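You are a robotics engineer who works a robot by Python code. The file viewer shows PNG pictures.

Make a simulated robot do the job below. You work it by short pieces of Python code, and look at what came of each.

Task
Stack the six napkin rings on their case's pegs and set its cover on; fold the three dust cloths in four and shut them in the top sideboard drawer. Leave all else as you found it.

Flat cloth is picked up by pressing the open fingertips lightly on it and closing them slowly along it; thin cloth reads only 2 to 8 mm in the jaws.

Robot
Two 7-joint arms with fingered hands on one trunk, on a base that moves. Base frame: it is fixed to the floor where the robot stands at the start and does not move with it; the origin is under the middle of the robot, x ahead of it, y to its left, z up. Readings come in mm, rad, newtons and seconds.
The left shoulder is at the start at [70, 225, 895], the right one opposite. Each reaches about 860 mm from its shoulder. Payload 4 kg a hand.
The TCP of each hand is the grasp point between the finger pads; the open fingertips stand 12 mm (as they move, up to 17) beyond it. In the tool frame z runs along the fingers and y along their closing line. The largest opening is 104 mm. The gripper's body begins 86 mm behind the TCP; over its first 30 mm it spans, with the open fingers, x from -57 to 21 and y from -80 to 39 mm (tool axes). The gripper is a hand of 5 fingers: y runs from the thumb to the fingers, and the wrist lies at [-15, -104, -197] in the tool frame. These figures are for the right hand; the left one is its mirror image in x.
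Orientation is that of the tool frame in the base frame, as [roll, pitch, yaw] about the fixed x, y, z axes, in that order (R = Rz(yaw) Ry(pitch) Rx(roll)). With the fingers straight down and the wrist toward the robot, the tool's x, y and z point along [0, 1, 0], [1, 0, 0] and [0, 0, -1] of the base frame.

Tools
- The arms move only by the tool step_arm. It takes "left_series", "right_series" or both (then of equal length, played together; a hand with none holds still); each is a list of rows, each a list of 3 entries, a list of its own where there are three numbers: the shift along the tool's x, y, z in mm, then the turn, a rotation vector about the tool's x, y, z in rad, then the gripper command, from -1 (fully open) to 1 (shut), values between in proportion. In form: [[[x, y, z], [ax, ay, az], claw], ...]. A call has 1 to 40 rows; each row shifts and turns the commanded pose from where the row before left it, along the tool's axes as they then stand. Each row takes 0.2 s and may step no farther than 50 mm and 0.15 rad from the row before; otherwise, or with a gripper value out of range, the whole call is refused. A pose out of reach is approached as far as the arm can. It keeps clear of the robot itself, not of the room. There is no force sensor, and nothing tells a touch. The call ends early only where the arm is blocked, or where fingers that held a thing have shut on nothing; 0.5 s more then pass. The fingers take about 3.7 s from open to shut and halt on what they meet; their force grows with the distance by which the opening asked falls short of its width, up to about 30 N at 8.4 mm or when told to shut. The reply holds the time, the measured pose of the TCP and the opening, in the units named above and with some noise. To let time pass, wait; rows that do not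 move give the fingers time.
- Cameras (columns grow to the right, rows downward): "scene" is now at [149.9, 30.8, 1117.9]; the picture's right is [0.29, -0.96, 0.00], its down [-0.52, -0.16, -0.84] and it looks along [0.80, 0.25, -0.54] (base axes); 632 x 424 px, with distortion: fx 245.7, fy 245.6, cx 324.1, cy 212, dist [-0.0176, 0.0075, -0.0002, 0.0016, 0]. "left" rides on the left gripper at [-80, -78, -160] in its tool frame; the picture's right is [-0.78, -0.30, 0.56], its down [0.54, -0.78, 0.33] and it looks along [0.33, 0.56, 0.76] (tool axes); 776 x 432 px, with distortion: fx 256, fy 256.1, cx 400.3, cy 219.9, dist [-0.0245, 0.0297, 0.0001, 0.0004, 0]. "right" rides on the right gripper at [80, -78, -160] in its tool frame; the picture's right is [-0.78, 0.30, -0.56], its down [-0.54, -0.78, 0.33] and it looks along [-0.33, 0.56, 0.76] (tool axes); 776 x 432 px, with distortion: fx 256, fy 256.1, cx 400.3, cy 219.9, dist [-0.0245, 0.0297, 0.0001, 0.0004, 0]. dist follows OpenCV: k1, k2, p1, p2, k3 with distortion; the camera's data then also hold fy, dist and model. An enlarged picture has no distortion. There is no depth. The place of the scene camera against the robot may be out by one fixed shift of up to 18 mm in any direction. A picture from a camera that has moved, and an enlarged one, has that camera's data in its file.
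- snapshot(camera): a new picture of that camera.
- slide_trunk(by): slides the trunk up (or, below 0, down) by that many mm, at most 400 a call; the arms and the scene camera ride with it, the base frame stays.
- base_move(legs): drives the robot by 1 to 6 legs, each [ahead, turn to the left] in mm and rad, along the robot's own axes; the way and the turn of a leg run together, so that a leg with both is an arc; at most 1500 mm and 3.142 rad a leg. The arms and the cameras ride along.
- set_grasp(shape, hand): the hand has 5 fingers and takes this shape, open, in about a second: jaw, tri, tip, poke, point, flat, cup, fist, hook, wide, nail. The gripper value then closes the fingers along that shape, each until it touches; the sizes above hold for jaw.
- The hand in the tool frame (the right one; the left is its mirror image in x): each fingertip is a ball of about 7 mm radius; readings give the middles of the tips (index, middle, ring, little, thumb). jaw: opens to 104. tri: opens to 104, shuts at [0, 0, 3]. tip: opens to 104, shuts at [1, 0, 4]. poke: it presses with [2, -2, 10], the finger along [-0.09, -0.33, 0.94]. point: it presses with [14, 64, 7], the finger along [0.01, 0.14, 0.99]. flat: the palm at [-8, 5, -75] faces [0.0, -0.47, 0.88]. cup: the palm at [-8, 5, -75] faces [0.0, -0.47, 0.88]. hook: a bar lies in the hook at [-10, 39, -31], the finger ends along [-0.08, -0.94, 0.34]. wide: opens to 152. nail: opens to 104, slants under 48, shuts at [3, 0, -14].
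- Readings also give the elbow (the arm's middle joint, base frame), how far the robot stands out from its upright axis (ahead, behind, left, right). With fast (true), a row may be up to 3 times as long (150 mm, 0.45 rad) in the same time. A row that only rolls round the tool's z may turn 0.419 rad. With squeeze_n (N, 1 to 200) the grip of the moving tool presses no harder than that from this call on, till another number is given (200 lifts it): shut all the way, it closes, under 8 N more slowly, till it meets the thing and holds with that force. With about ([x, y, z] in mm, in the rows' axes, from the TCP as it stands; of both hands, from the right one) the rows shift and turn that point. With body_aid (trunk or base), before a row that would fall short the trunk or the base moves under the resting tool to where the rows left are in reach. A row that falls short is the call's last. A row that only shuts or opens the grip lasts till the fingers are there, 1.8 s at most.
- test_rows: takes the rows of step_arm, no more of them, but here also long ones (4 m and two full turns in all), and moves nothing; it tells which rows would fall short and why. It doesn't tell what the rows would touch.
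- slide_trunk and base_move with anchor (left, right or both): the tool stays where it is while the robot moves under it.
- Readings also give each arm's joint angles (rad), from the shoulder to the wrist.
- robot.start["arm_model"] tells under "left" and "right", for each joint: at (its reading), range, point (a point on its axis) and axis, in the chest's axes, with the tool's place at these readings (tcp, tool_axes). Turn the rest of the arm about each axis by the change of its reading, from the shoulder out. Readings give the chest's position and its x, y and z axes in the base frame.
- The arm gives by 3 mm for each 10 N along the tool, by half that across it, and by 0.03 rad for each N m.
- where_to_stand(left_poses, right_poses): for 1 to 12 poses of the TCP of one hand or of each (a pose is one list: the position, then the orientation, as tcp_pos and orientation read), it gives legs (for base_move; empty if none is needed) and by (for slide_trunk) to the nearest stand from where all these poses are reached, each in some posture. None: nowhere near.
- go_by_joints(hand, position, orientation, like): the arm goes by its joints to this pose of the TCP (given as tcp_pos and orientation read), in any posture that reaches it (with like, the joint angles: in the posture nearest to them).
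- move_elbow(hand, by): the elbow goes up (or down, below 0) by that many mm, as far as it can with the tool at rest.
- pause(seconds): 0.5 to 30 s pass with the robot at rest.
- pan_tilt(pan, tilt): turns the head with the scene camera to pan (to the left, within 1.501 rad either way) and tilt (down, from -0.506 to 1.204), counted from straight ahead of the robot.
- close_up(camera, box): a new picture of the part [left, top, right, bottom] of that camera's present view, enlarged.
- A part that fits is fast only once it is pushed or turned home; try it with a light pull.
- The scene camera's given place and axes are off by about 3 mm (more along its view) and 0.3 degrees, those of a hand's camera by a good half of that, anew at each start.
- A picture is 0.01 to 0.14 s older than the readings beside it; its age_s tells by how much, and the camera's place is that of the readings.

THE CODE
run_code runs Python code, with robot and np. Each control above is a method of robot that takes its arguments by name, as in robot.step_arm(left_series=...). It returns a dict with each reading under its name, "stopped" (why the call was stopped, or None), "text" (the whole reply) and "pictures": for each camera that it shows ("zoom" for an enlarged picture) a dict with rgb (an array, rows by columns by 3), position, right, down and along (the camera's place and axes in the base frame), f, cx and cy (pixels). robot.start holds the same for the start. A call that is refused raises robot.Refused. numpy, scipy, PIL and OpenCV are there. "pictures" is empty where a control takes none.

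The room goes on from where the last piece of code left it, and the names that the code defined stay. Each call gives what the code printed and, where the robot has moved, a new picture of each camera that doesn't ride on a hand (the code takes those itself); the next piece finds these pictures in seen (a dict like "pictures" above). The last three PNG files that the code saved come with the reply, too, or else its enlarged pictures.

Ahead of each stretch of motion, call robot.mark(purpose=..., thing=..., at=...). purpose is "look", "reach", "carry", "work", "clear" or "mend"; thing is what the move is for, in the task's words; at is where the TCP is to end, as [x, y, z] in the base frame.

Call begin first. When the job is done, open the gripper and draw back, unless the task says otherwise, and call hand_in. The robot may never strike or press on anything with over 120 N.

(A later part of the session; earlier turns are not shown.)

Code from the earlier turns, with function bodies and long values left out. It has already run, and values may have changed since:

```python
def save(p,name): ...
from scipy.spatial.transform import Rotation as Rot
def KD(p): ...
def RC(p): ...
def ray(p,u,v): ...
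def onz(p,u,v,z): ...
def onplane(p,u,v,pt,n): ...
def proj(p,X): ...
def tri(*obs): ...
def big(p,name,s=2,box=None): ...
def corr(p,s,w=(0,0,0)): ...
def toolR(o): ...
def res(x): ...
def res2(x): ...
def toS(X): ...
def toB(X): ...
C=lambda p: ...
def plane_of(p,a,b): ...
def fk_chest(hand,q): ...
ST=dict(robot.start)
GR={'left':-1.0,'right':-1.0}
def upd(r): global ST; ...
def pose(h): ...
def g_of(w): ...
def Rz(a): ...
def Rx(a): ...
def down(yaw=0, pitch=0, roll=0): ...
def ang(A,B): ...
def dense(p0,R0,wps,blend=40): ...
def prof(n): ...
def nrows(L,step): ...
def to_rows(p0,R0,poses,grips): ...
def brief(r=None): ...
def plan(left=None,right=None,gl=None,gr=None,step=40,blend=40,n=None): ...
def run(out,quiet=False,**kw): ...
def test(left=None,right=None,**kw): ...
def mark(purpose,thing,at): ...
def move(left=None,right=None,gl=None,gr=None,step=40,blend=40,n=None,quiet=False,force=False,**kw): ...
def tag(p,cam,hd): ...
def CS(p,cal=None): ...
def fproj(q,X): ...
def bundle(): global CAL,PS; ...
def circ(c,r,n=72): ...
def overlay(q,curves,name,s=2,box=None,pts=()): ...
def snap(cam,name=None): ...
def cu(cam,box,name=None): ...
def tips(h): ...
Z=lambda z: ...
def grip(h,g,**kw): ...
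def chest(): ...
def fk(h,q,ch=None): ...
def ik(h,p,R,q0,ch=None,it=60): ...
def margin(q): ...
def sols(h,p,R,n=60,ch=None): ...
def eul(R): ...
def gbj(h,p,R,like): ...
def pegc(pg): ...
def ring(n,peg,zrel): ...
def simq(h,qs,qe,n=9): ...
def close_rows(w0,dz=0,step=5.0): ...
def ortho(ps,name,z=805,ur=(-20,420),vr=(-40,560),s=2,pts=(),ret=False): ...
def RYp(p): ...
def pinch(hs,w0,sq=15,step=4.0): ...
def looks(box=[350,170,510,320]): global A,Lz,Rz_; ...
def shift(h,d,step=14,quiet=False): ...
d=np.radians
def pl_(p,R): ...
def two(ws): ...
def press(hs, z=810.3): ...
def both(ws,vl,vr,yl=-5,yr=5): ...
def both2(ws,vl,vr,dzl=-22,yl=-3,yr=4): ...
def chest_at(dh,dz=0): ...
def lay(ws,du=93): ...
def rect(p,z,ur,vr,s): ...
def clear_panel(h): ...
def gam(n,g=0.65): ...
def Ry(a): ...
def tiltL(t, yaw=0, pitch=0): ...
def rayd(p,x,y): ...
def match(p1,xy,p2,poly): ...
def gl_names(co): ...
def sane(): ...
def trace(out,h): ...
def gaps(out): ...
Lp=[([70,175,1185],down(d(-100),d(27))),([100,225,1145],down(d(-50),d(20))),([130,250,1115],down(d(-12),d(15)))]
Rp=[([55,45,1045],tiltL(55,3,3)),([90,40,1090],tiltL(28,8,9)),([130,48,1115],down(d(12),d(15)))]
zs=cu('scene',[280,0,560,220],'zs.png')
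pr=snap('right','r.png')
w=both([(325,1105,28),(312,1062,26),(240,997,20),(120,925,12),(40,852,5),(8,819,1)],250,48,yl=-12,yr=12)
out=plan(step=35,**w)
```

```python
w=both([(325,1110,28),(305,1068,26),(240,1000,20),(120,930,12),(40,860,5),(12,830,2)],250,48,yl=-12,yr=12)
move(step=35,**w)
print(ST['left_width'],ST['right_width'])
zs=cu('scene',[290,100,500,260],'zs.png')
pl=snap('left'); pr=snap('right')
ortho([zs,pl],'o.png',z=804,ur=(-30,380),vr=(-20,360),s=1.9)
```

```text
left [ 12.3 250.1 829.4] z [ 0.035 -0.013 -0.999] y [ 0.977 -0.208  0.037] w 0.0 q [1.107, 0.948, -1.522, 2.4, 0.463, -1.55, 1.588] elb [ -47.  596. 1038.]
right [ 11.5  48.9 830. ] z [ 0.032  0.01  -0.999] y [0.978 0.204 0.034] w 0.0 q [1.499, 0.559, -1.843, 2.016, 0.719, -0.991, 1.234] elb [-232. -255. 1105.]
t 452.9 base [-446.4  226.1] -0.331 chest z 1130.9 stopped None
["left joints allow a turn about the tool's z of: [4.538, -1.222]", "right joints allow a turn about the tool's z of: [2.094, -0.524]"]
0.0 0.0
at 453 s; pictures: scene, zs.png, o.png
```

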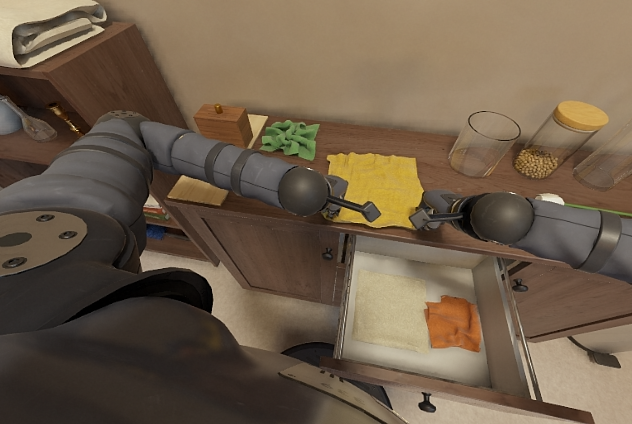

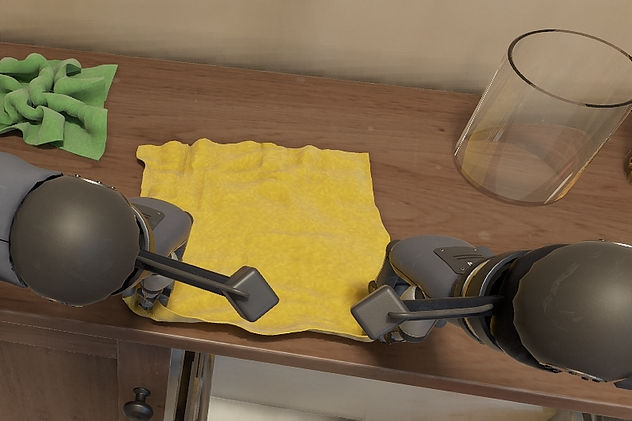

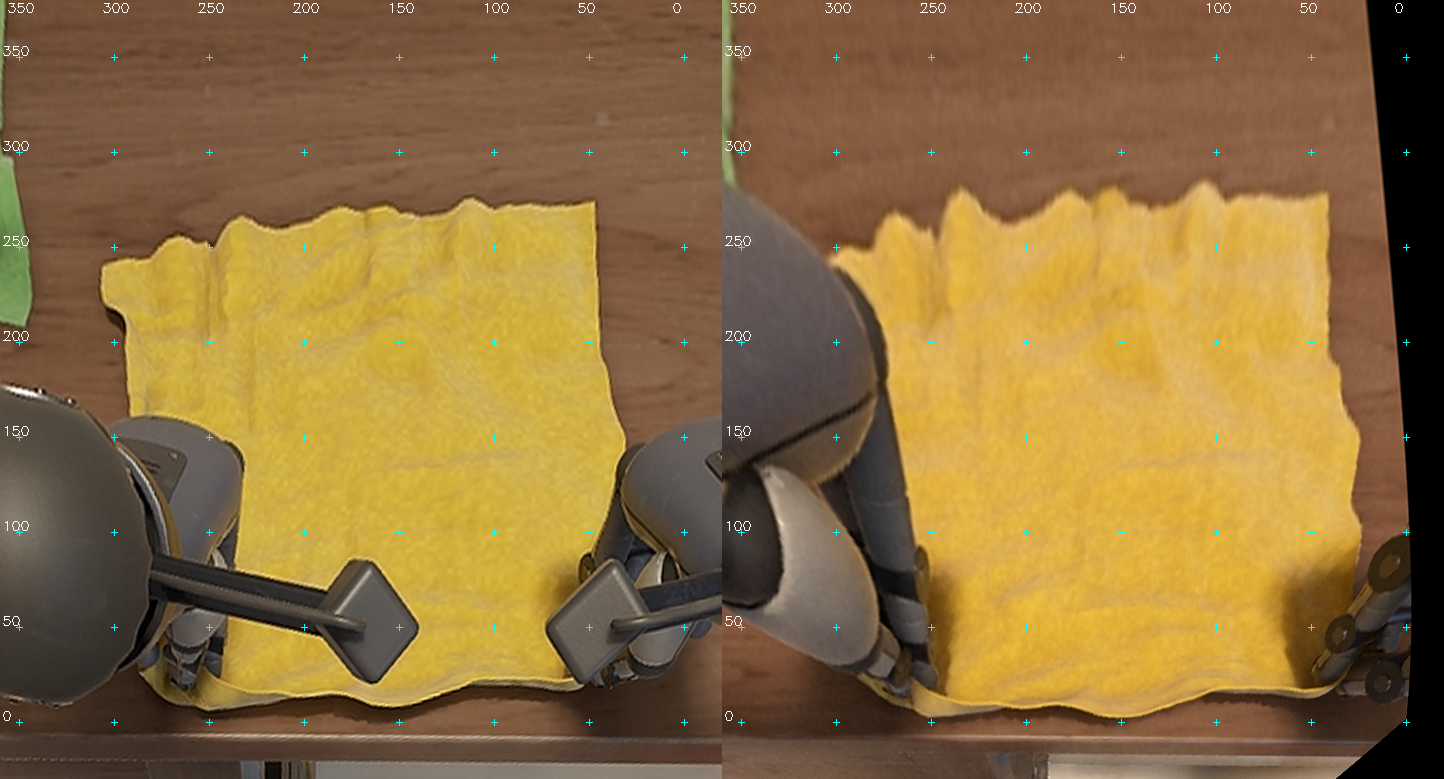

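```python
move(step=12,quiet=True,**both([(6,820,1)],250,48,yl=-12,yr=12))
mark('clear','yellow dust cloth',[150,160,880])
run({'left_series':[[[0,0,0],[0,0,0],g_of(26)]],'right_series':[[[0,0,0],[0,0,0],g_of(26)]]},quiet=True)
GR['left']=GR['right']=g_of(26)
move(left=[([10,252,862],down(d(-12),d(1))),([140,275,880],down(d(-8),d(1)))],right=[([10,48,862],down(d(12),d(1))),([150,58,880],down(d(8),d(1)))],gl=g_of(44),gr=g_of(44),step=35)
zs=cu('scene',[290,100,500,260],'zs.png')
pl=snap('left'); pr=snap('right')
ortho([pl,pr],'o.png',z=804,ur=(-30,380),vr=(-20,360),s=1.9)
```

```text
left [140.5 274.1 880. ] z [ 0.018  0.002 -1.   ] y [ 0.99  -0.141  0.018] w 42.2 q [1.271, 0.995, -1.388, 2.061, 0.759, -1.386, 1.295] elb [ -42.  604. 1075.]
right [149.9  58.3 879.8] z [ 0.019  0.008 -1.   ] y [0.989 0.144 0.02 ] w 43.7 q [1.595, 0.284, -1.773, 1.464, 1.094, -0.906, 0.925] elb [-173. -187. 1133.]
t 457.5 base [-446.4  226.1] -0.331 chest z 1129.1 stopped None
["left joints allow a turn about the tool's z of: [3.84, -1.92]", "right joints allow a turn about the tool's z of: [1.745, -1.571]"]
at 458 s; pictures: scene, zs.png, o.png
```

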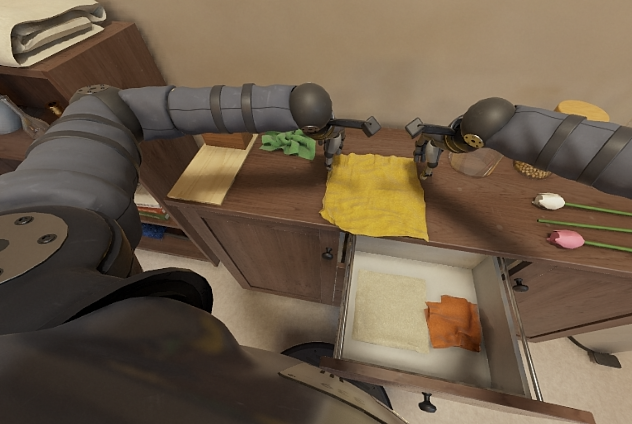

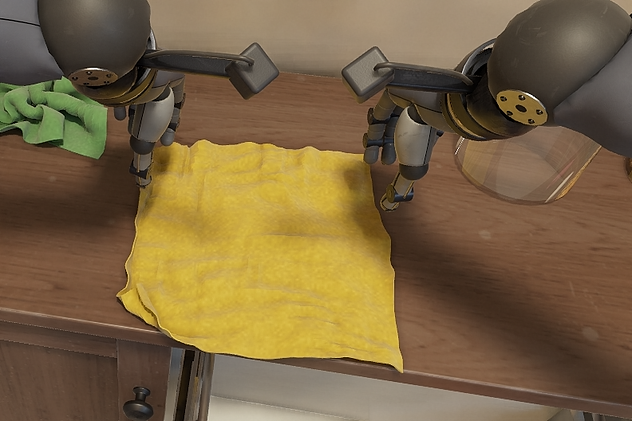

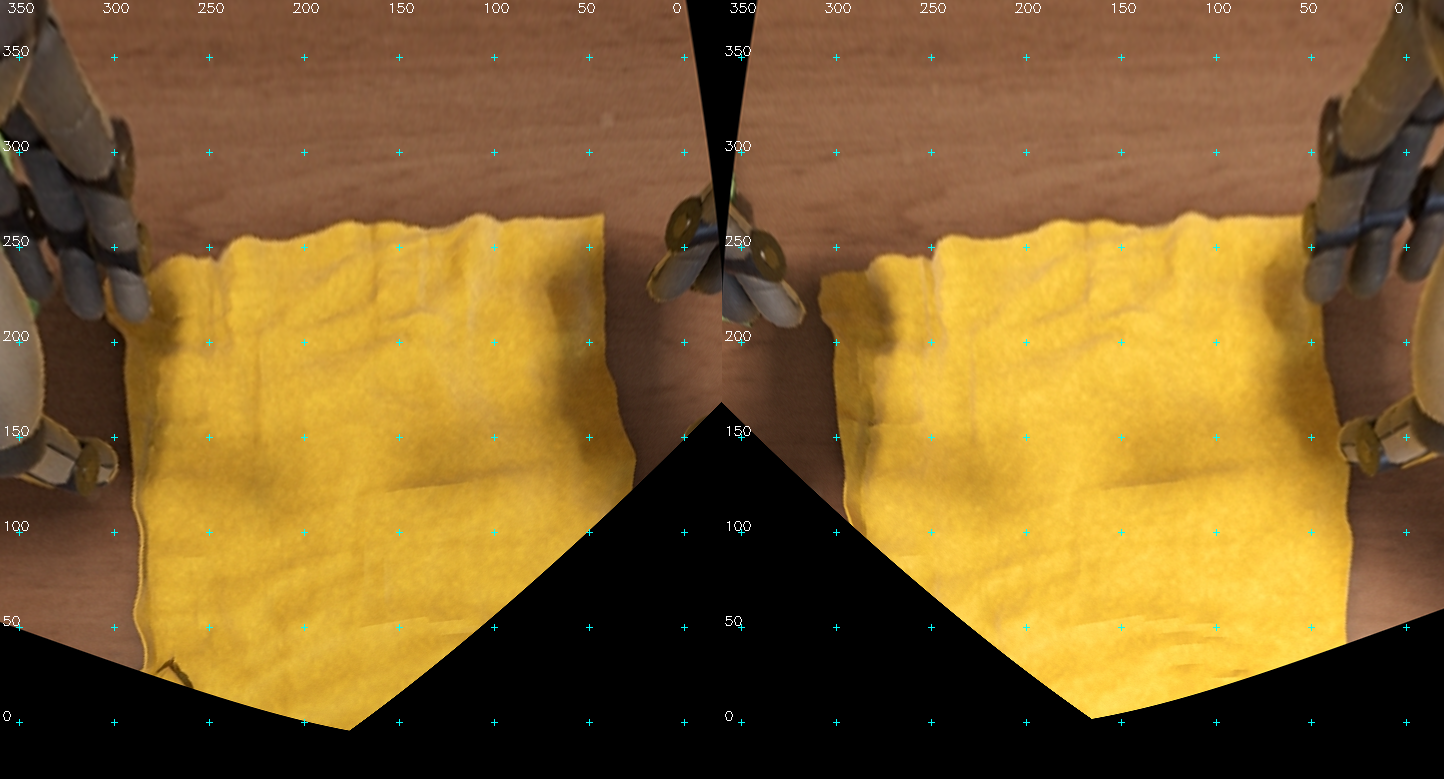

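```python
sane()
mark('reach','yellow dust cloth',[216,173,810])
RLp=down(d(0),d(0.8)); RRp=down(d(7),d(0.8))
move(left=[([201,282,835],RLp),([201,282,818],RLp)],right=[([230,63,835],RRp),([230,63,818],RRp)],step=25,quiet=True)
move(left=[([201,282,809.5],RLp)],right=[([230,63,809.5],RRp)],step=8)
print(tips('left'),tips('right'))
zl=cu('left',[330,190,530,350],'zl.png'); zr=cu('right',[250,190,450,350],'zr.png')
```

```text
left [200.9 282.1 812.9] z [ 0.014 -0.004 -1.   ] y [1.    0.002 0.014] w 43.3 q [1.182, 0.894, -1.431, 1.773, 0.654, -1.26, 1.354] elb [ -32.  578. 1048.]
right [229.5  63.2 813.6] z [ 0.02   0.001 -1.   ] y [0.992 0.128 0.02 ] w 44.1 q [1.426, 0.028, -1.745, 0.904, 1.183, -0.761, 0.628] elb [-141. -108. 1079.]
t 460.5 base [-446.4  226.1] -0.331 chest z 1130.1 stopped None
["left joints allow a turn about the tool's z of: [3.491, -2.269]", "right joints allow a turn about the tool's z of: [0.873, -0.698]"]
[[229.928 276.186 808.918]
 [229.989 292.29  809.655]
 [231.113 310.605 812.898]
 [230.713 325.455 825.635]
 [171.294 282.389 810.196]] [[257.663  72.995 809.859]
 [259.786  55.725 810.491]
 [262.655  39.265 814.04 ]
 [266.984  24.728 828.02 ]
 [200.269  59.717 810.522]]
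at 460 s; pictures: scene, zl.png, zr.png
```

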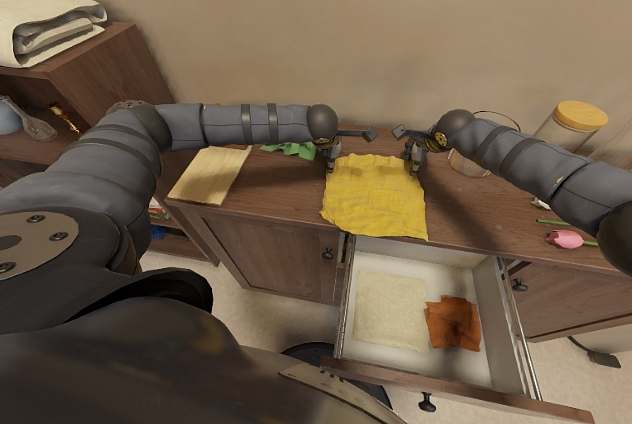

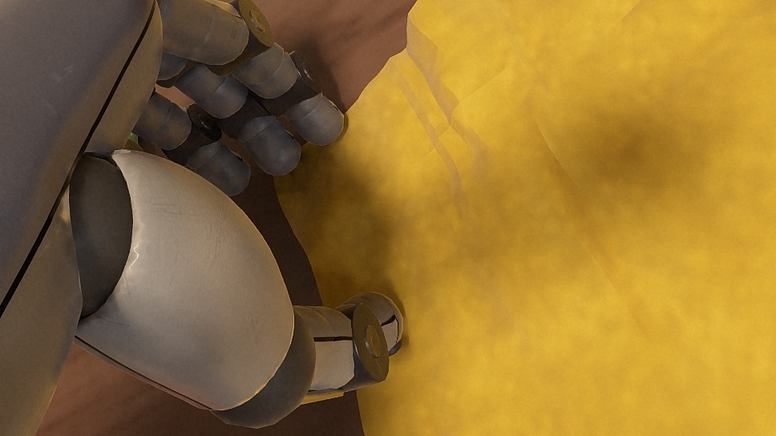

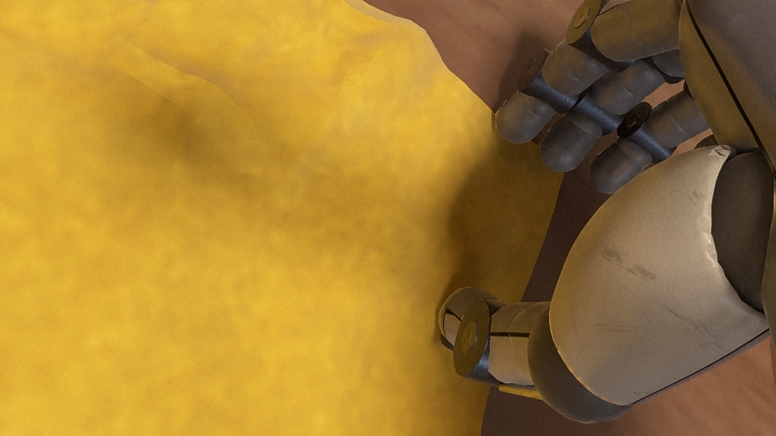

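```python
pinch(['left','right'],44,sq=16)
zl=cu('left',[330,190,530,350],'zl.png'); zr=cu('right',[250,190,450,350],'zr.png')
```

```text
left [201.  282.4 811.9] w 10.6 [[-6.1, 10.3, 3.2], [10.6, 9.0, 1.9], [28.2, 8.7, 0.8], [43.7, 9.3, -12.3], [-3.0, -3.4, -1.7]]
right [229.8  63.  812. ] w 10.3 [[5.8, 9.7, 2.8], [-11.2, 8.6, 2.0], [-27.5, 9.0, 0.1], [-42.6, 10.7, -12.3], [0.2, 2.0, -2.2]]
at 464 s; pictures: scene, zl.png, zr.png
```

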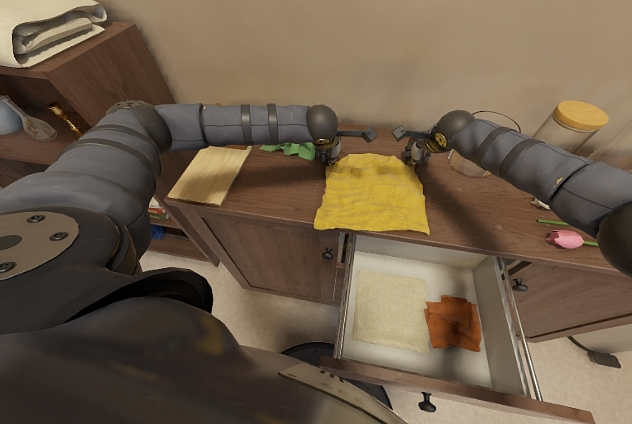

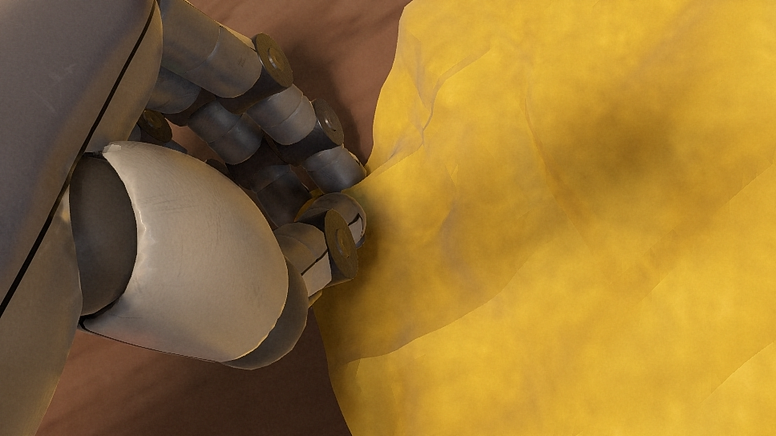

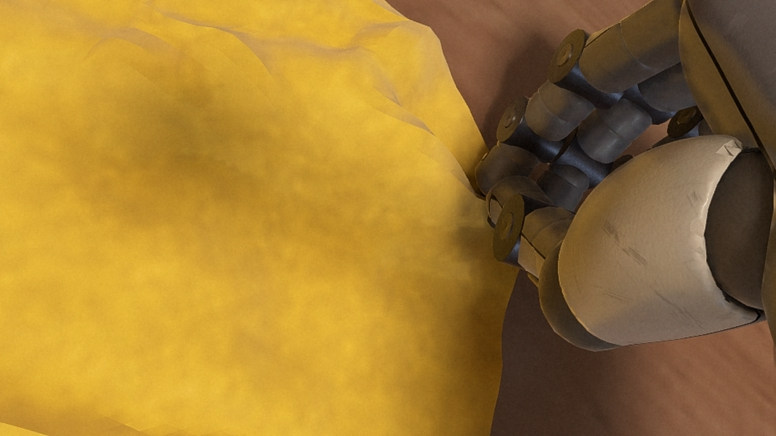

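```python
mark('work','yellow dust cloth',[280,140,1100])
Lp=[([203,281,860],down(d(-2),d(3))),([240,270,1000],down(d(-5),d(12))),([285,260,1105],down(d(-6),d(22)))]
Rp=[([228,60,860],down(d(7),d(3))),([250,44,1000],down(d(6),d(12))),([285,30,1105],down(d(6),d(22)))]
W2=both([(262,1050,18),(187,985,10),(54,972,-6),(-6,915,-14)],260,30,yl=-6,yr=6)
test(left=Lp+W2['left'],right=Rp+W2['right'],step=45)
move(left=Lp,right=Rp,step=35)
print(ST['left_width'],ST['right_width'])
zs=cu('scene',[290,0,530,200],'zs.png')
```

```text
17 every row is in reach
left fingertips at the last pose, as now bent (base frame): [[452.0, 400.0, 907.0], [443.0, 415.0, 909.0], [434.0, 429.0, 910.0], [431.0, 445.0, 922.0], [440.0, 398.0, 914.0]]
right fingertips at the last pose, as now bent (base frame): [[576.0, 224.0, 909.0], [586.0, 210.0, 910.0], [598.0, 199.0, 912.0], [612.0, 191.0, 923.0], [575.0, 216.0, 915.0]]
left [225.  273.8 937.5] z [ 0.139 -0.007 -0.99 ] y [ 0.988 -0.066  0.139] w 3.8 q [1.384, 0.923, -1.358, 1.847, 0.749, -1.361, 1.218] elb [ -25.  583. 1092.]
right [241.2  51.4 936.4] z [ 0.135  0.016 -0.991] y [0.985 0.103 0.136] w 0.0 q [1.63, 0.133, -1.712, 1.096, 1.192, -0.827, 0.733] elb [-150. -141. 1144.]
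t 465.4 base [-446.4  226.1] -0.331 chest z 1127.7 stopped stopped in row 5 (right hand): the held thing left the tool; the commanded pose is now the measured one
["left joints allow a turn about the tool's z of: [3.491, -2.269]", "right joints allow a turn about the tool's z of: [1.222, -1.047]", 'stopped in row 5 (right hand): the held thing left the tool; the commanded pose is now the measured one']
3.8 0.0
at 465 s; pictures: scene, zs.png
```

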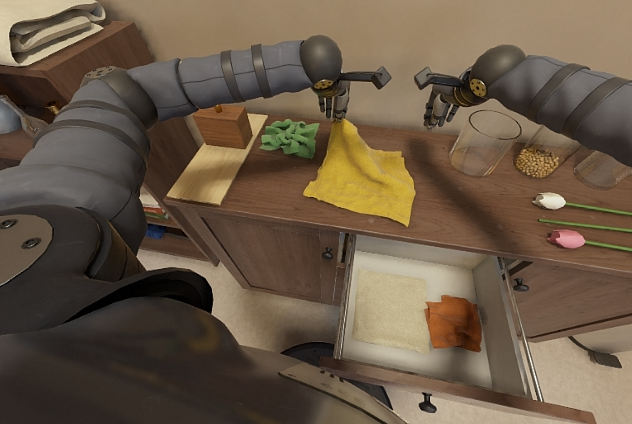

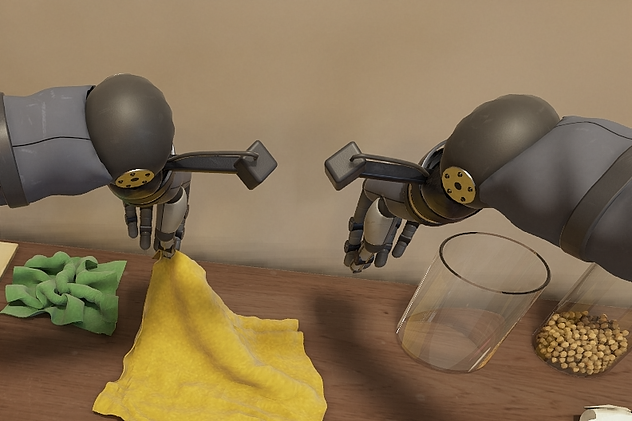

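```python
pl=snap('left'); pr=snap('right')
zs=cu('scene',[290,100,450,240],'zs.png')
ortho([zs,pr],'o.png',z=804,ur=(-10,380),vr=(-20,360),s=1.9)
zr=cu('right',[150,200,450,432],'zr.png')
```

```text
at 465 s; pictures: zs.png, o.png, zr.png
```

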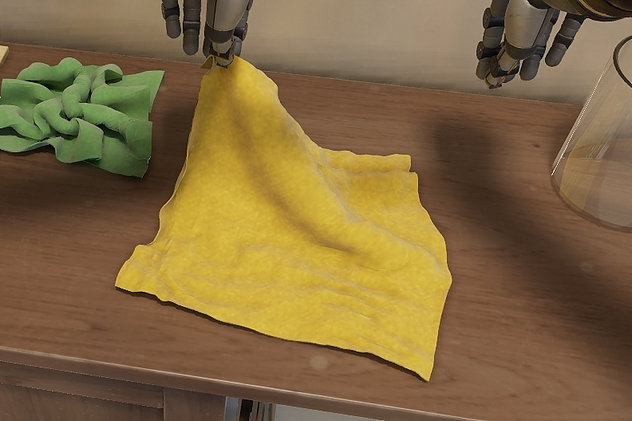

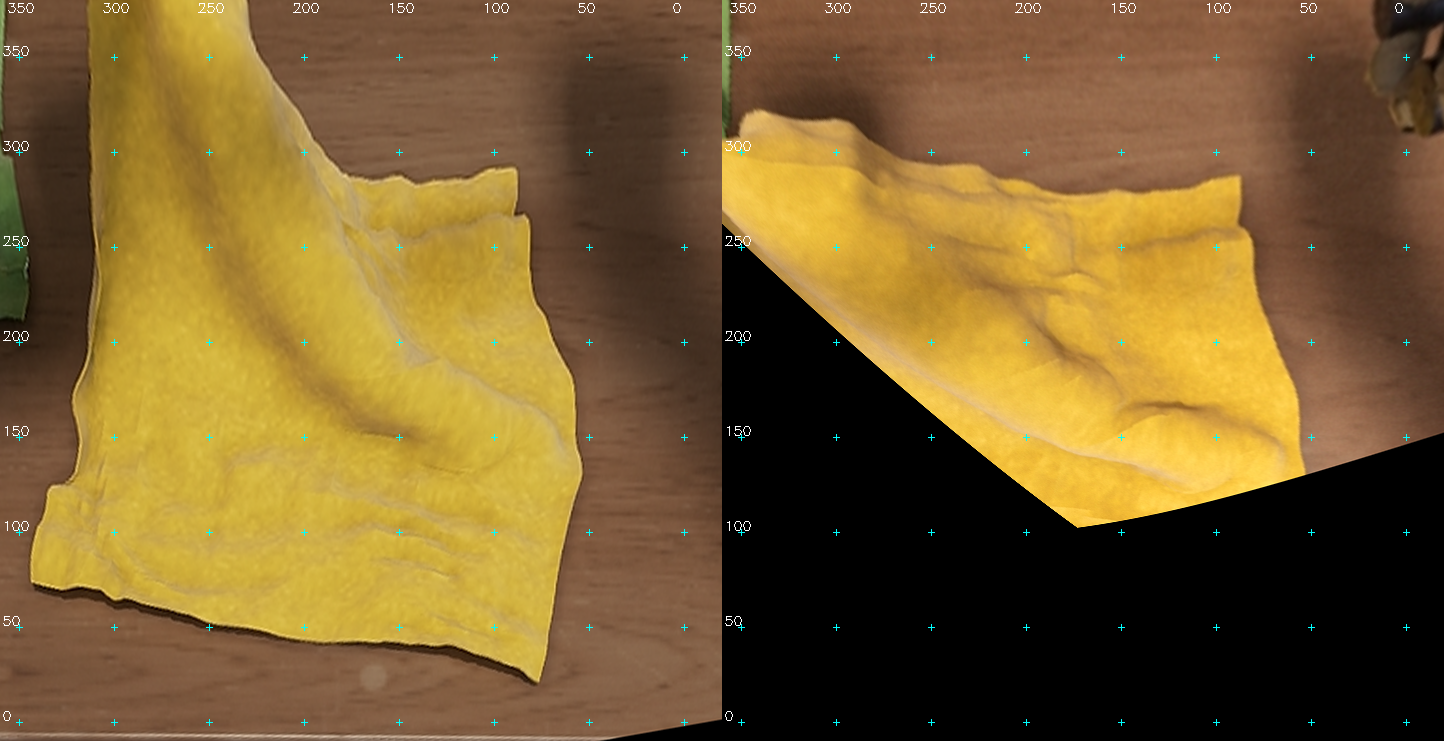

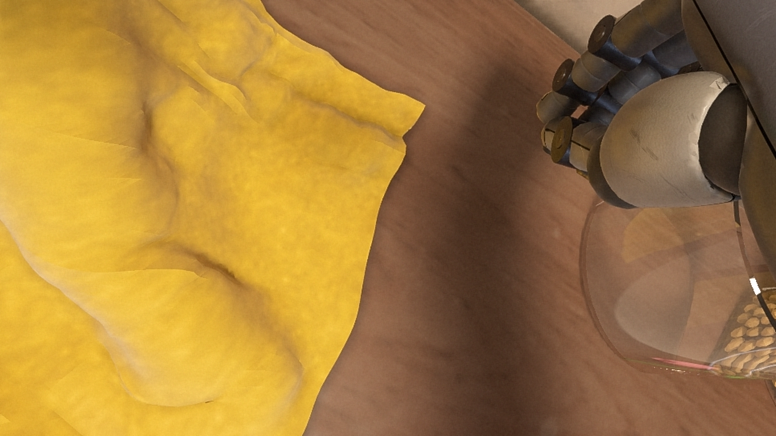

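```python
mark('mend','yellow dust cloth',[246,107,810])
RRp=down(d(5),d(0.8))
move(right=[([243,62,880],down(d(6),d(4))),([246,107,838],RRp),([246,107,820],RRp)],gr=g_of(45),step=22)
move(right=[([246,107,809.5],RRp)],step=8)
print(tips('right'))
zr=cu('right',[250,190,450,350],'zr.png')
```

```text
left [224.5 273.7 937.6] z [ 0.141 -0.007 -0.99 ] y [ 0.988 -0.066  0.141] w 3.8 q [1.384, 0.923, -1.356, 1.847, 0.749, -1.361, 1.218] elb [ -25.  582. 1092.]
right [245.7 107.1 820.6] z [ 0.018  0.002 -1.   ] y [0.996 0.091 0.018] w 43.7 q [1.389, -0.119, -1.634, 0.747, 1.1, -0.836, 0.63] elb [-132.  -60. 1067.]
t 467.4 base [-446.4  226.1] -0.331 chest z 1127.1 stopped None
["right joints allow a turn about the tool's z of: [0.524, -0.524]"]
left [223.7 273.8 938. ] z [ 0.141 -0.007 -0.99 ] y [ 0.988 -0.066  0.141] w 3.8 q [1.384, 0.923, -1.358, 1.847, 0.749, -1.361, 1.218] elb [ -25.  582. 1092.]
right [246.  106.7 813.2] z [ 0.009 -0.001 -1.   ] y [0.997 0.082 0.009] w 44.5 q [1.375, -0.14, -1.63, 0.703, 1.105, -0.833, 0.611] elb [-132.  -53. 1063.]
t 468.3 base [-446.4  226.1] -0.331 chest z 1127.3 stopped None
["right joints allow a turn about the tool's z of: [0.524, -0.524]"]
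[[273.843 114.782 809.533]
 [275.85   97.59  809.972]
 [277.934  81.613 813.311]
 [281.142  66.851 825.859]
 [215.782 103.304 809.841]]
at 468 s; pictures: scene, zr.png
```

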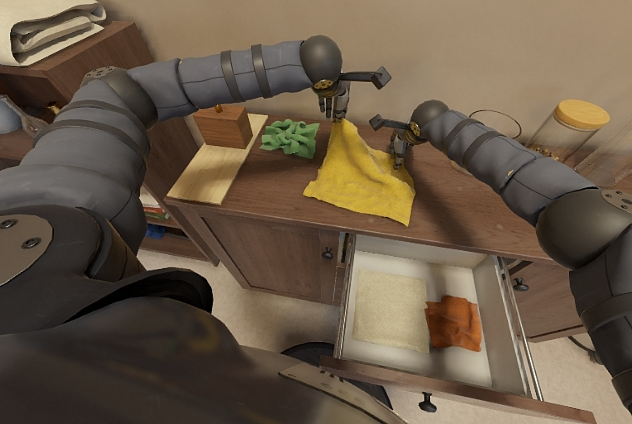

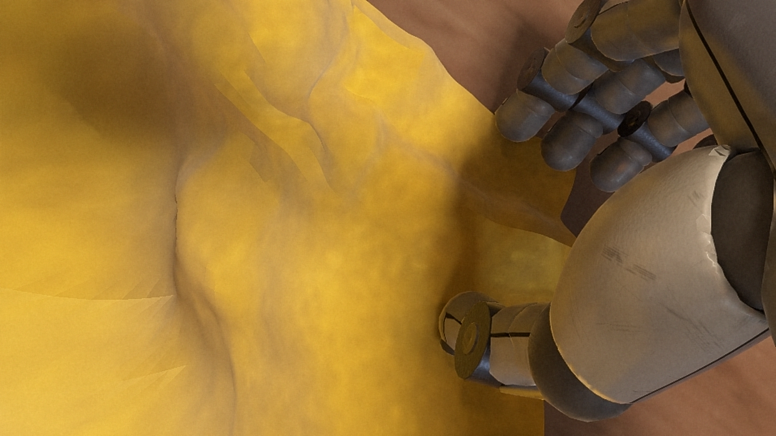

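```python
pinch(['right'],44,sq=16)
zr0=cu('right',[250,190,450,350],'zr0.png')
move(right=[([246,100,850],down(d(6),d(3)))],step=14)
print(ST['right_width'],ST['right_fingertips'])
zr=cu('right',[250,190,450,350],'zr.png')
```

```text
right [246.5 107.6 811.7] w 12.5 [[6.8, 11.2, 3.3], [-10.6, 11.8, 1.5], [-27.5, 9.5, 1.7], [-43.0, 10.5, -11.7], [1.0, -4.1, -1.0]]
left [224.5 273.7 937.6] z [ 0.141 -0.009 -0.99 ] y [ 0.988 -0.067  0.141] w 3.8 q [1.384, 0.923, -1.356, 1.847, 0.749, -1.361, 1.218] elb [ -26.  583. 1092.]
right [245.5  98.4 847.7] z [ 0.048  0.005 -0.999] y [0.994 0.102 0.049] w 8.7 q [1.422, -0.054, -1.607, 0.853, 1.075, -0.859, 0.653] elb [-134.  -82. 1078.]
t 473.0 base [-446.4  226.1] -0.331 chest z 1127.1 stopped None
["right joints allow a turn about the tool's z of: [0.698, -0.698]"]
8.7 [[4.8, 11.0, 3.1], [-11.0, 10.6, 3.2], [-26.8, 7.0, 1.3], [-42.6, 8.0, -12.1], [0.2, -3.8, -0.4]]
at 473 s; pictures: scene, zr0.png, zr.png
```

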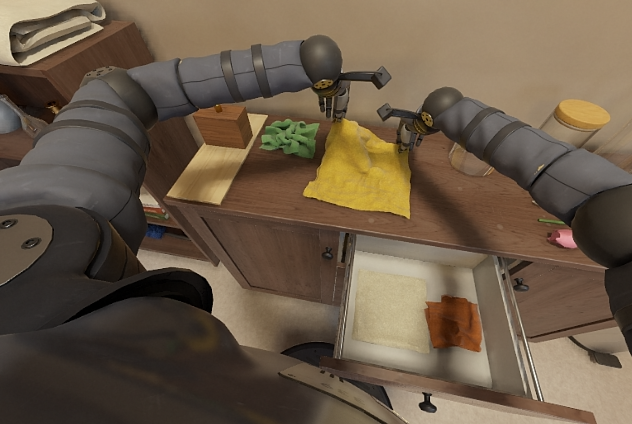

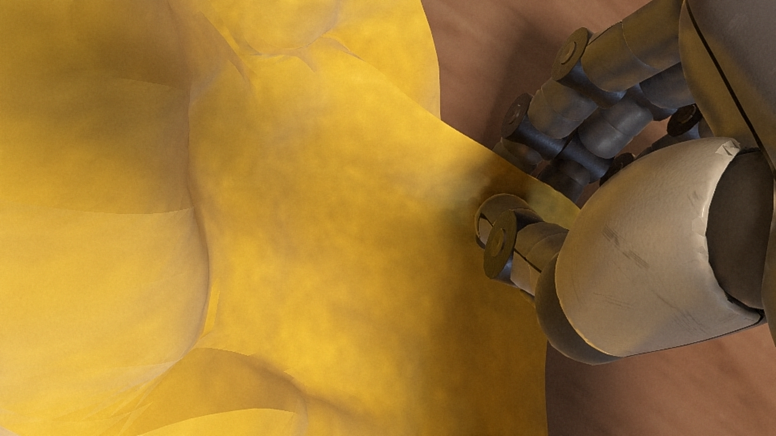

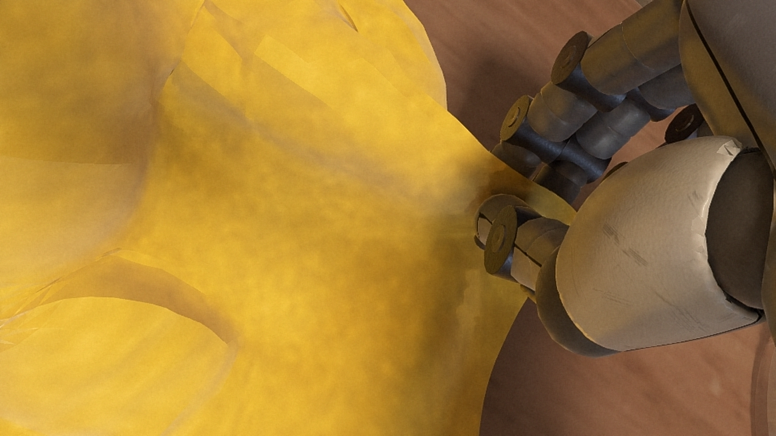

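```python
mark('work','yellow dust cloth',[285,145,1105])
Lp=[([232,270,950],down(d(-6),d(9))),([250,262,1020],down(d(-7),d(14))),([285,254,1105],down(d(-8),d(22)))]
Rp=[([245,62,930],down(d(7),d(9))),([255,48,1015],down(d(7),d(14))),([285,36,1105],down(d(8),d(22)))]
gaps(plan(left=Lp,right=Rp,step=30))
move(left=Lp,right=Rp,step=30)
print(ST['left_width'],ST['right_width'])
zs=cu('scene',[290,0,530,200],'zs.png')
pl=snap('left','l.png'); pr=snap('right','r.png')
```

```text
tcp gap [198. 201. 206. 210. 212. 213. 214. 215. 216. 217. 218.]
cam gap [91. 88. 88. 88. 87. 86. 86. 89. 92. 95. 96.]
left [ 285.2  254.  1105.3] z [ 0.368 -0.049 -0.928] y [ 0.919 -0.131  0.371] w 3.8 q [1.613, 0.831, -1.251, 1.674, 0.771, -1.344, 0.99] elb [  -9.  555. 1144.]
right [ 285.3   35.8 1104.5] z [ 0.374  0.058 -0.926] y [0.917 0.129 0.378] w 7.2 q [1.723, 0.131, -1.429, 0.979, 1.157, -0.841, 0.524] elb [-153. -140. 1181.]
t 475.7 base [-446.4  226.1] -0.331 chest z 1128.0 stopped None
["left joints allow a turn about the tool's z of: [2.269, -2.269]", "right joints allow a turn about the tool's z of: [1.222, -0.698]"]
3.8 7.2
at 478 s; pictures: scene, zs.png, l.png, r.png
```

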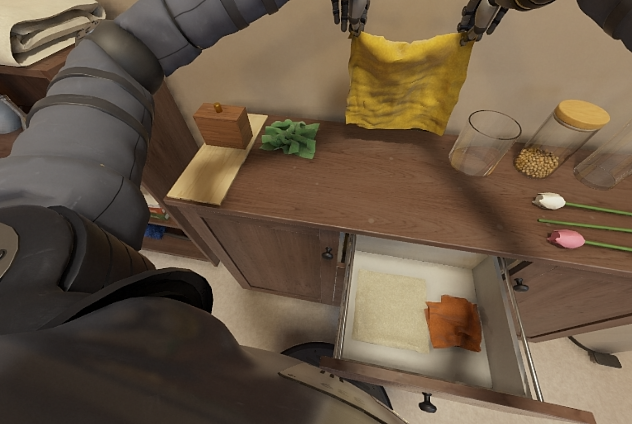

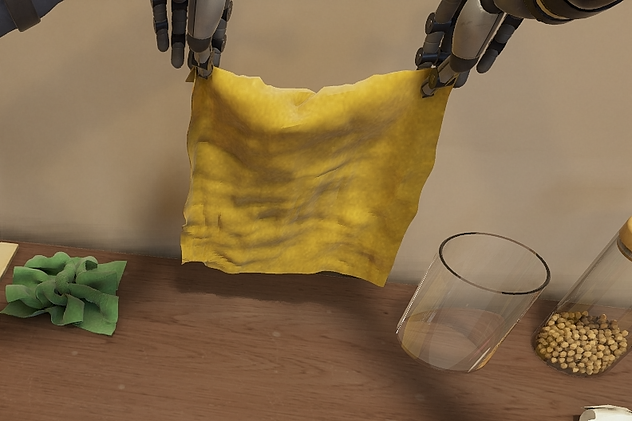

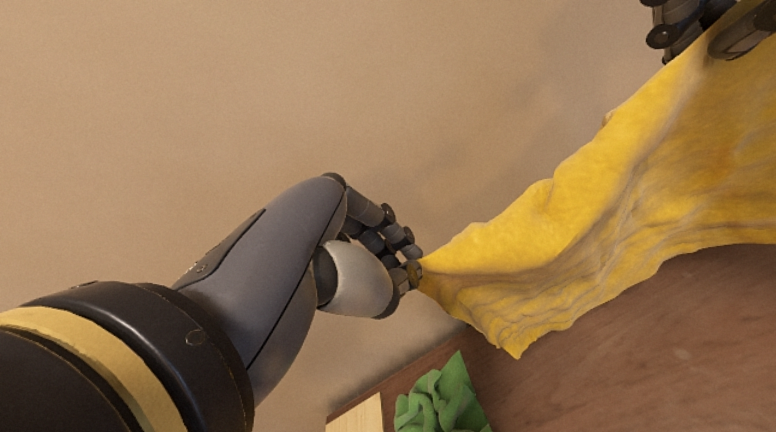

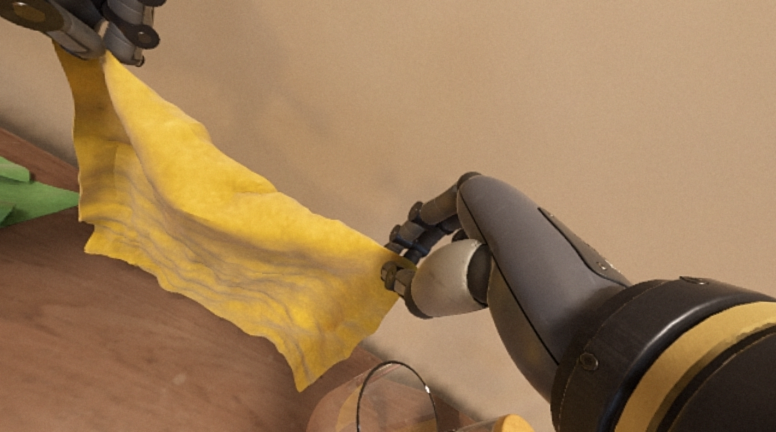

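```python
move(step=35,**both([(262,1052,18),(187,987,10),(54,974,-6),(-2,917,-14)],258,32,yl=-7,yr=7))
print(ST['left_width'],ST['right_width'])
pl=snap('left'); pr=snap('right')
zs=cu('scene',[290,100,500,260],'zs.png')
ortho([pl,pr],'o.png',z=803,ur=(-30,300),vr=(-30,330),s=2)
```

```text
left [ -2.2 257.2 916.3] z [-0.237  0.027 -0.971] y [ 0.963 -0.124 -0.238] w 1.9 q [1.333, 0.93, -1.302, 2.344, 1.112, -1.717, 1.534] elb [ -28.  586. 1087.]
right [ -3.2  31.3 917.5] z [-0.245 -0.032 -0.969] y [ 0.962  0.118 -0.247] w 5.7 q [1.602, 0.532, -1.597, 1.92, 1.265, -1.323, 0.977] elb [-224. -249. 1140.]
t 481.2 base [-446.4  226.1] -0.331 chest z 1131.4 stopped None
["left joints allow a turn about the tool's z of: [4.363, -1.571]", "right joints allow a turn about the tool's z of: [2.618, -3.142]"]
1.9 5.7
at 481 s; pictures: scene, zs.png, o.png
```

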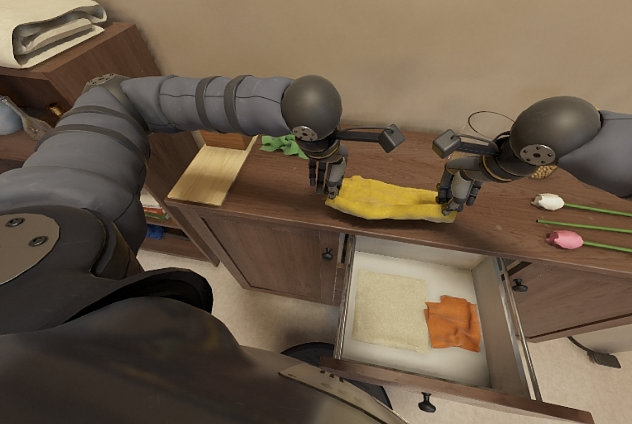

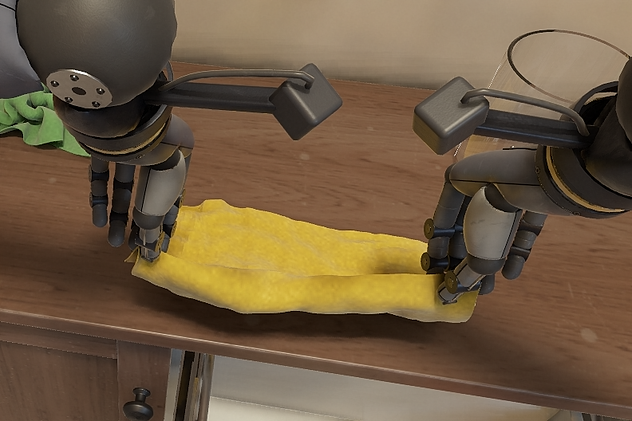

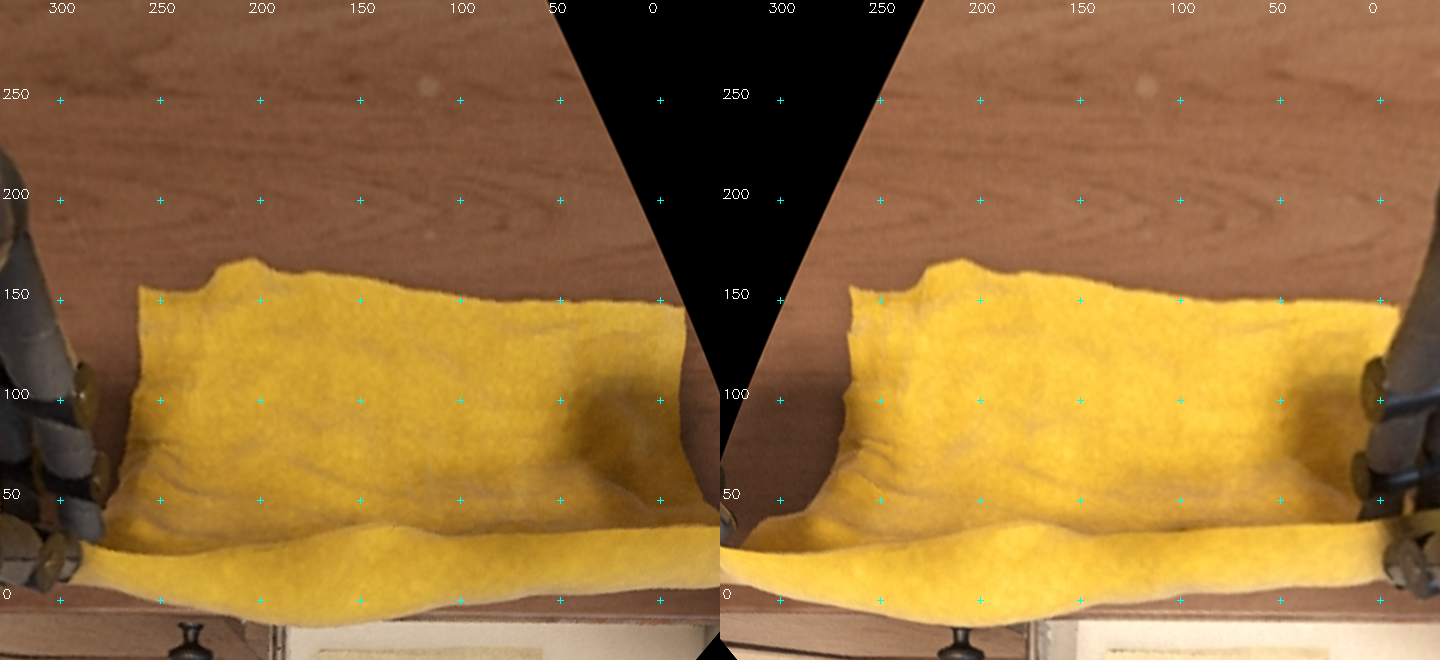

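```python
Lp=[([45,252,908],down(d(-7),d(-10))),([105,247,868],down(d(-6),d(-4))),([140,244,822],down(d(-5),d(0.8)))]
Rp=[([40,24,905],down(d(7),d(-10))),([95,17,865],down(d(6),d(-4))),([126,13,822],down(d(5),d(0.8)))]
move(left=Lp,right=Rp,step=22)
print(ST['left_width'],ST['right_width'])
pl=snap('left'); pr=snap('right')
zs=cu('scene',[300,130,480,260],'zs.png')
ortho([pl,pr],'o.png',z=808,ur=(-30,250),vr=(-50,310),s=2)
```

```text
left [140.4 244.6 823.5] z [ 0.013  0.004 -1.   ] y [ 0.997 -0.077  0.013] w 1.5 q [1.208, 0.867, -1.473, 1.967, 0.634, -1.382, 1.44] elb [ -26.  570. 1048.]
right [126.2  13.9 824.4] z [ 0.021  0.002 -1.   ] y [0.996 0.089 0.021] w 5.7 q [1.417, 0.415, -1.688, 1.548, 0.894, -0.935, 0.956] elb [-201. -220. 1078.]
t 483.8 base [-446.4  226.1] -0.331 chest z 1127.2 stopped None
["left joints allow a turn about the tool's z of: [3.84, -1.745]", "right joints allow a turn about the tool's z of: [2.094, -1.745]"]
1.5 5.7
at 484 s; pictures: scene, zs.png, o.png
```

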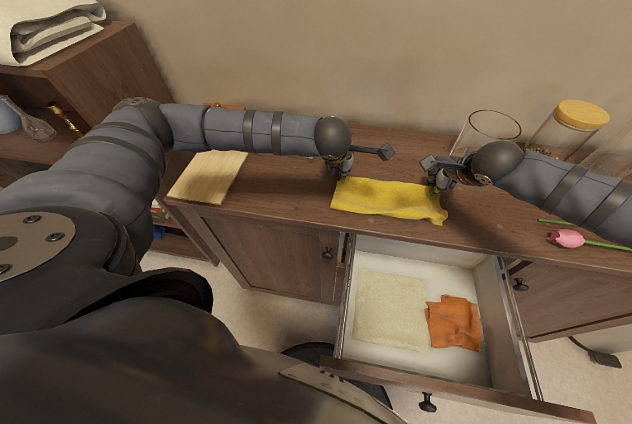

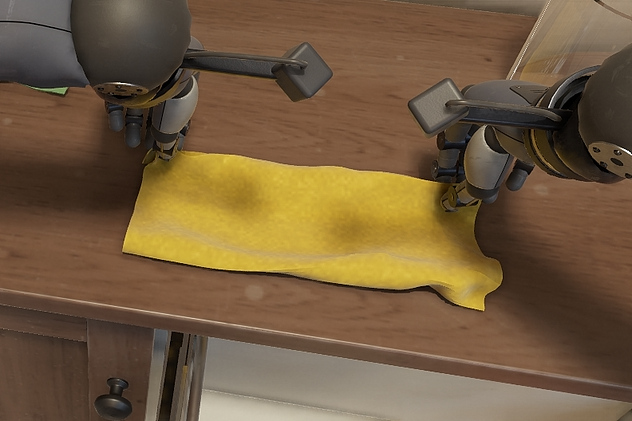

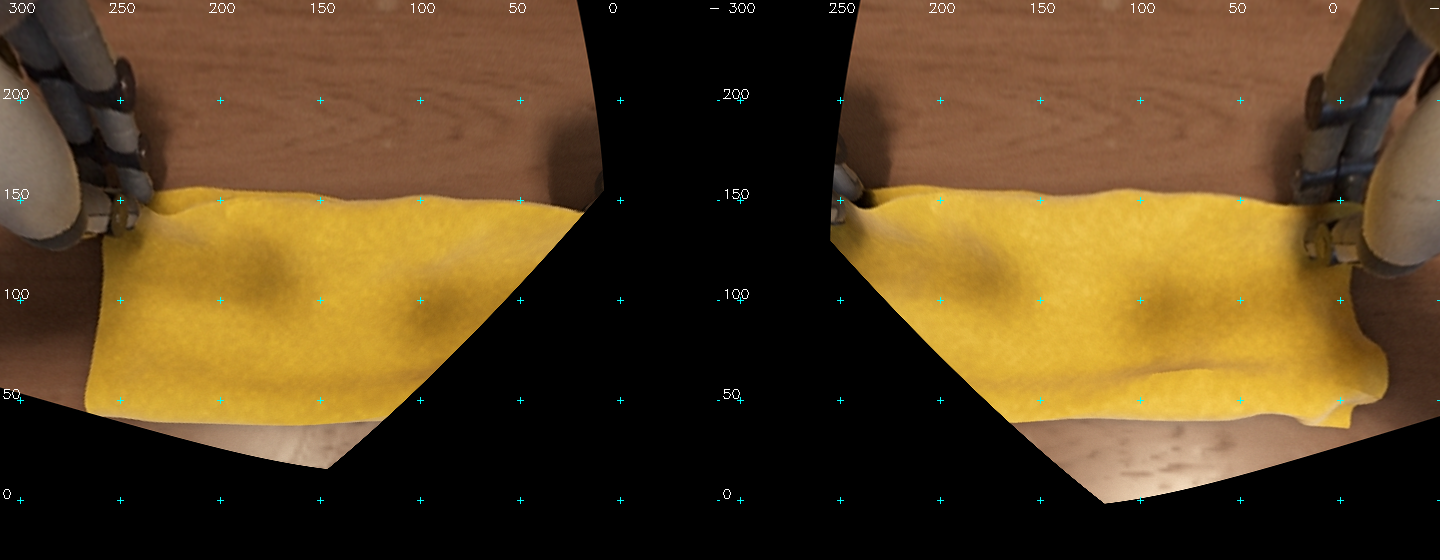

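```python
move(left=[([142,245,817.5],down(d(-5),d(0.8)))],right=[([128,13,817.5],down(d(5),d(0.8)))],step=10,quiet=True)
mark('clear','yellow dust cloth',[110,130,900])
run({'left_series':[[[0,0,0],[0,0,0],g_of(20)]],'right_series':[[[0,0,0],[0,0,0],g_of(24)]]},quiet=True)
GR['left']=g_of(20);GR['right']=g_of(24)
move(left=[([142,247,850],down(d(-5),d(0.8))),([110,245,895],down(d(-30),d(0.8)))],right=[([128,12,850],down(d(5),d(0.8))),([135,20,895],down(d(30),d(0.8)))],step=25)
pl=snap('left'); pr=snap('right')
zs=cu('scene',[300,130,480,260],'zs.png')
ortho([pl,pr],'o.png',z=806,ur=(-10,220),vr=(-50,310),s=2)
```

```text
left [109.8 244.6 895.1] z [ 0.01  -0.008 -1.   ] y [ 0.865 -0.501  0.013] w 19.8 q [1.333, 1.035, -1.415, 2.115, 0.911, -1.185, 0.977] elb [ -47.  614. 1087.]
right [134.8  20.5 895.4] z [ 0.012  0.007 -1.   ] y [0.865 0.501 0.014] w 22.8 q [1.52, 0.436, -1.607, 1.452, 1.401, -0.859, 0.215] elb [-203. -226. 1112.]
t 488.4 base [-446.4  226.1] -0.331 chest z 1127.7 stopped None
["left joints allow a turn about the tool's z of: [3.665, -2.094]", "right joints allow a turn about the tool's z of: [2.443, -1.396]"]
at 488 s; pictures: scene, zs.png, o.png
```

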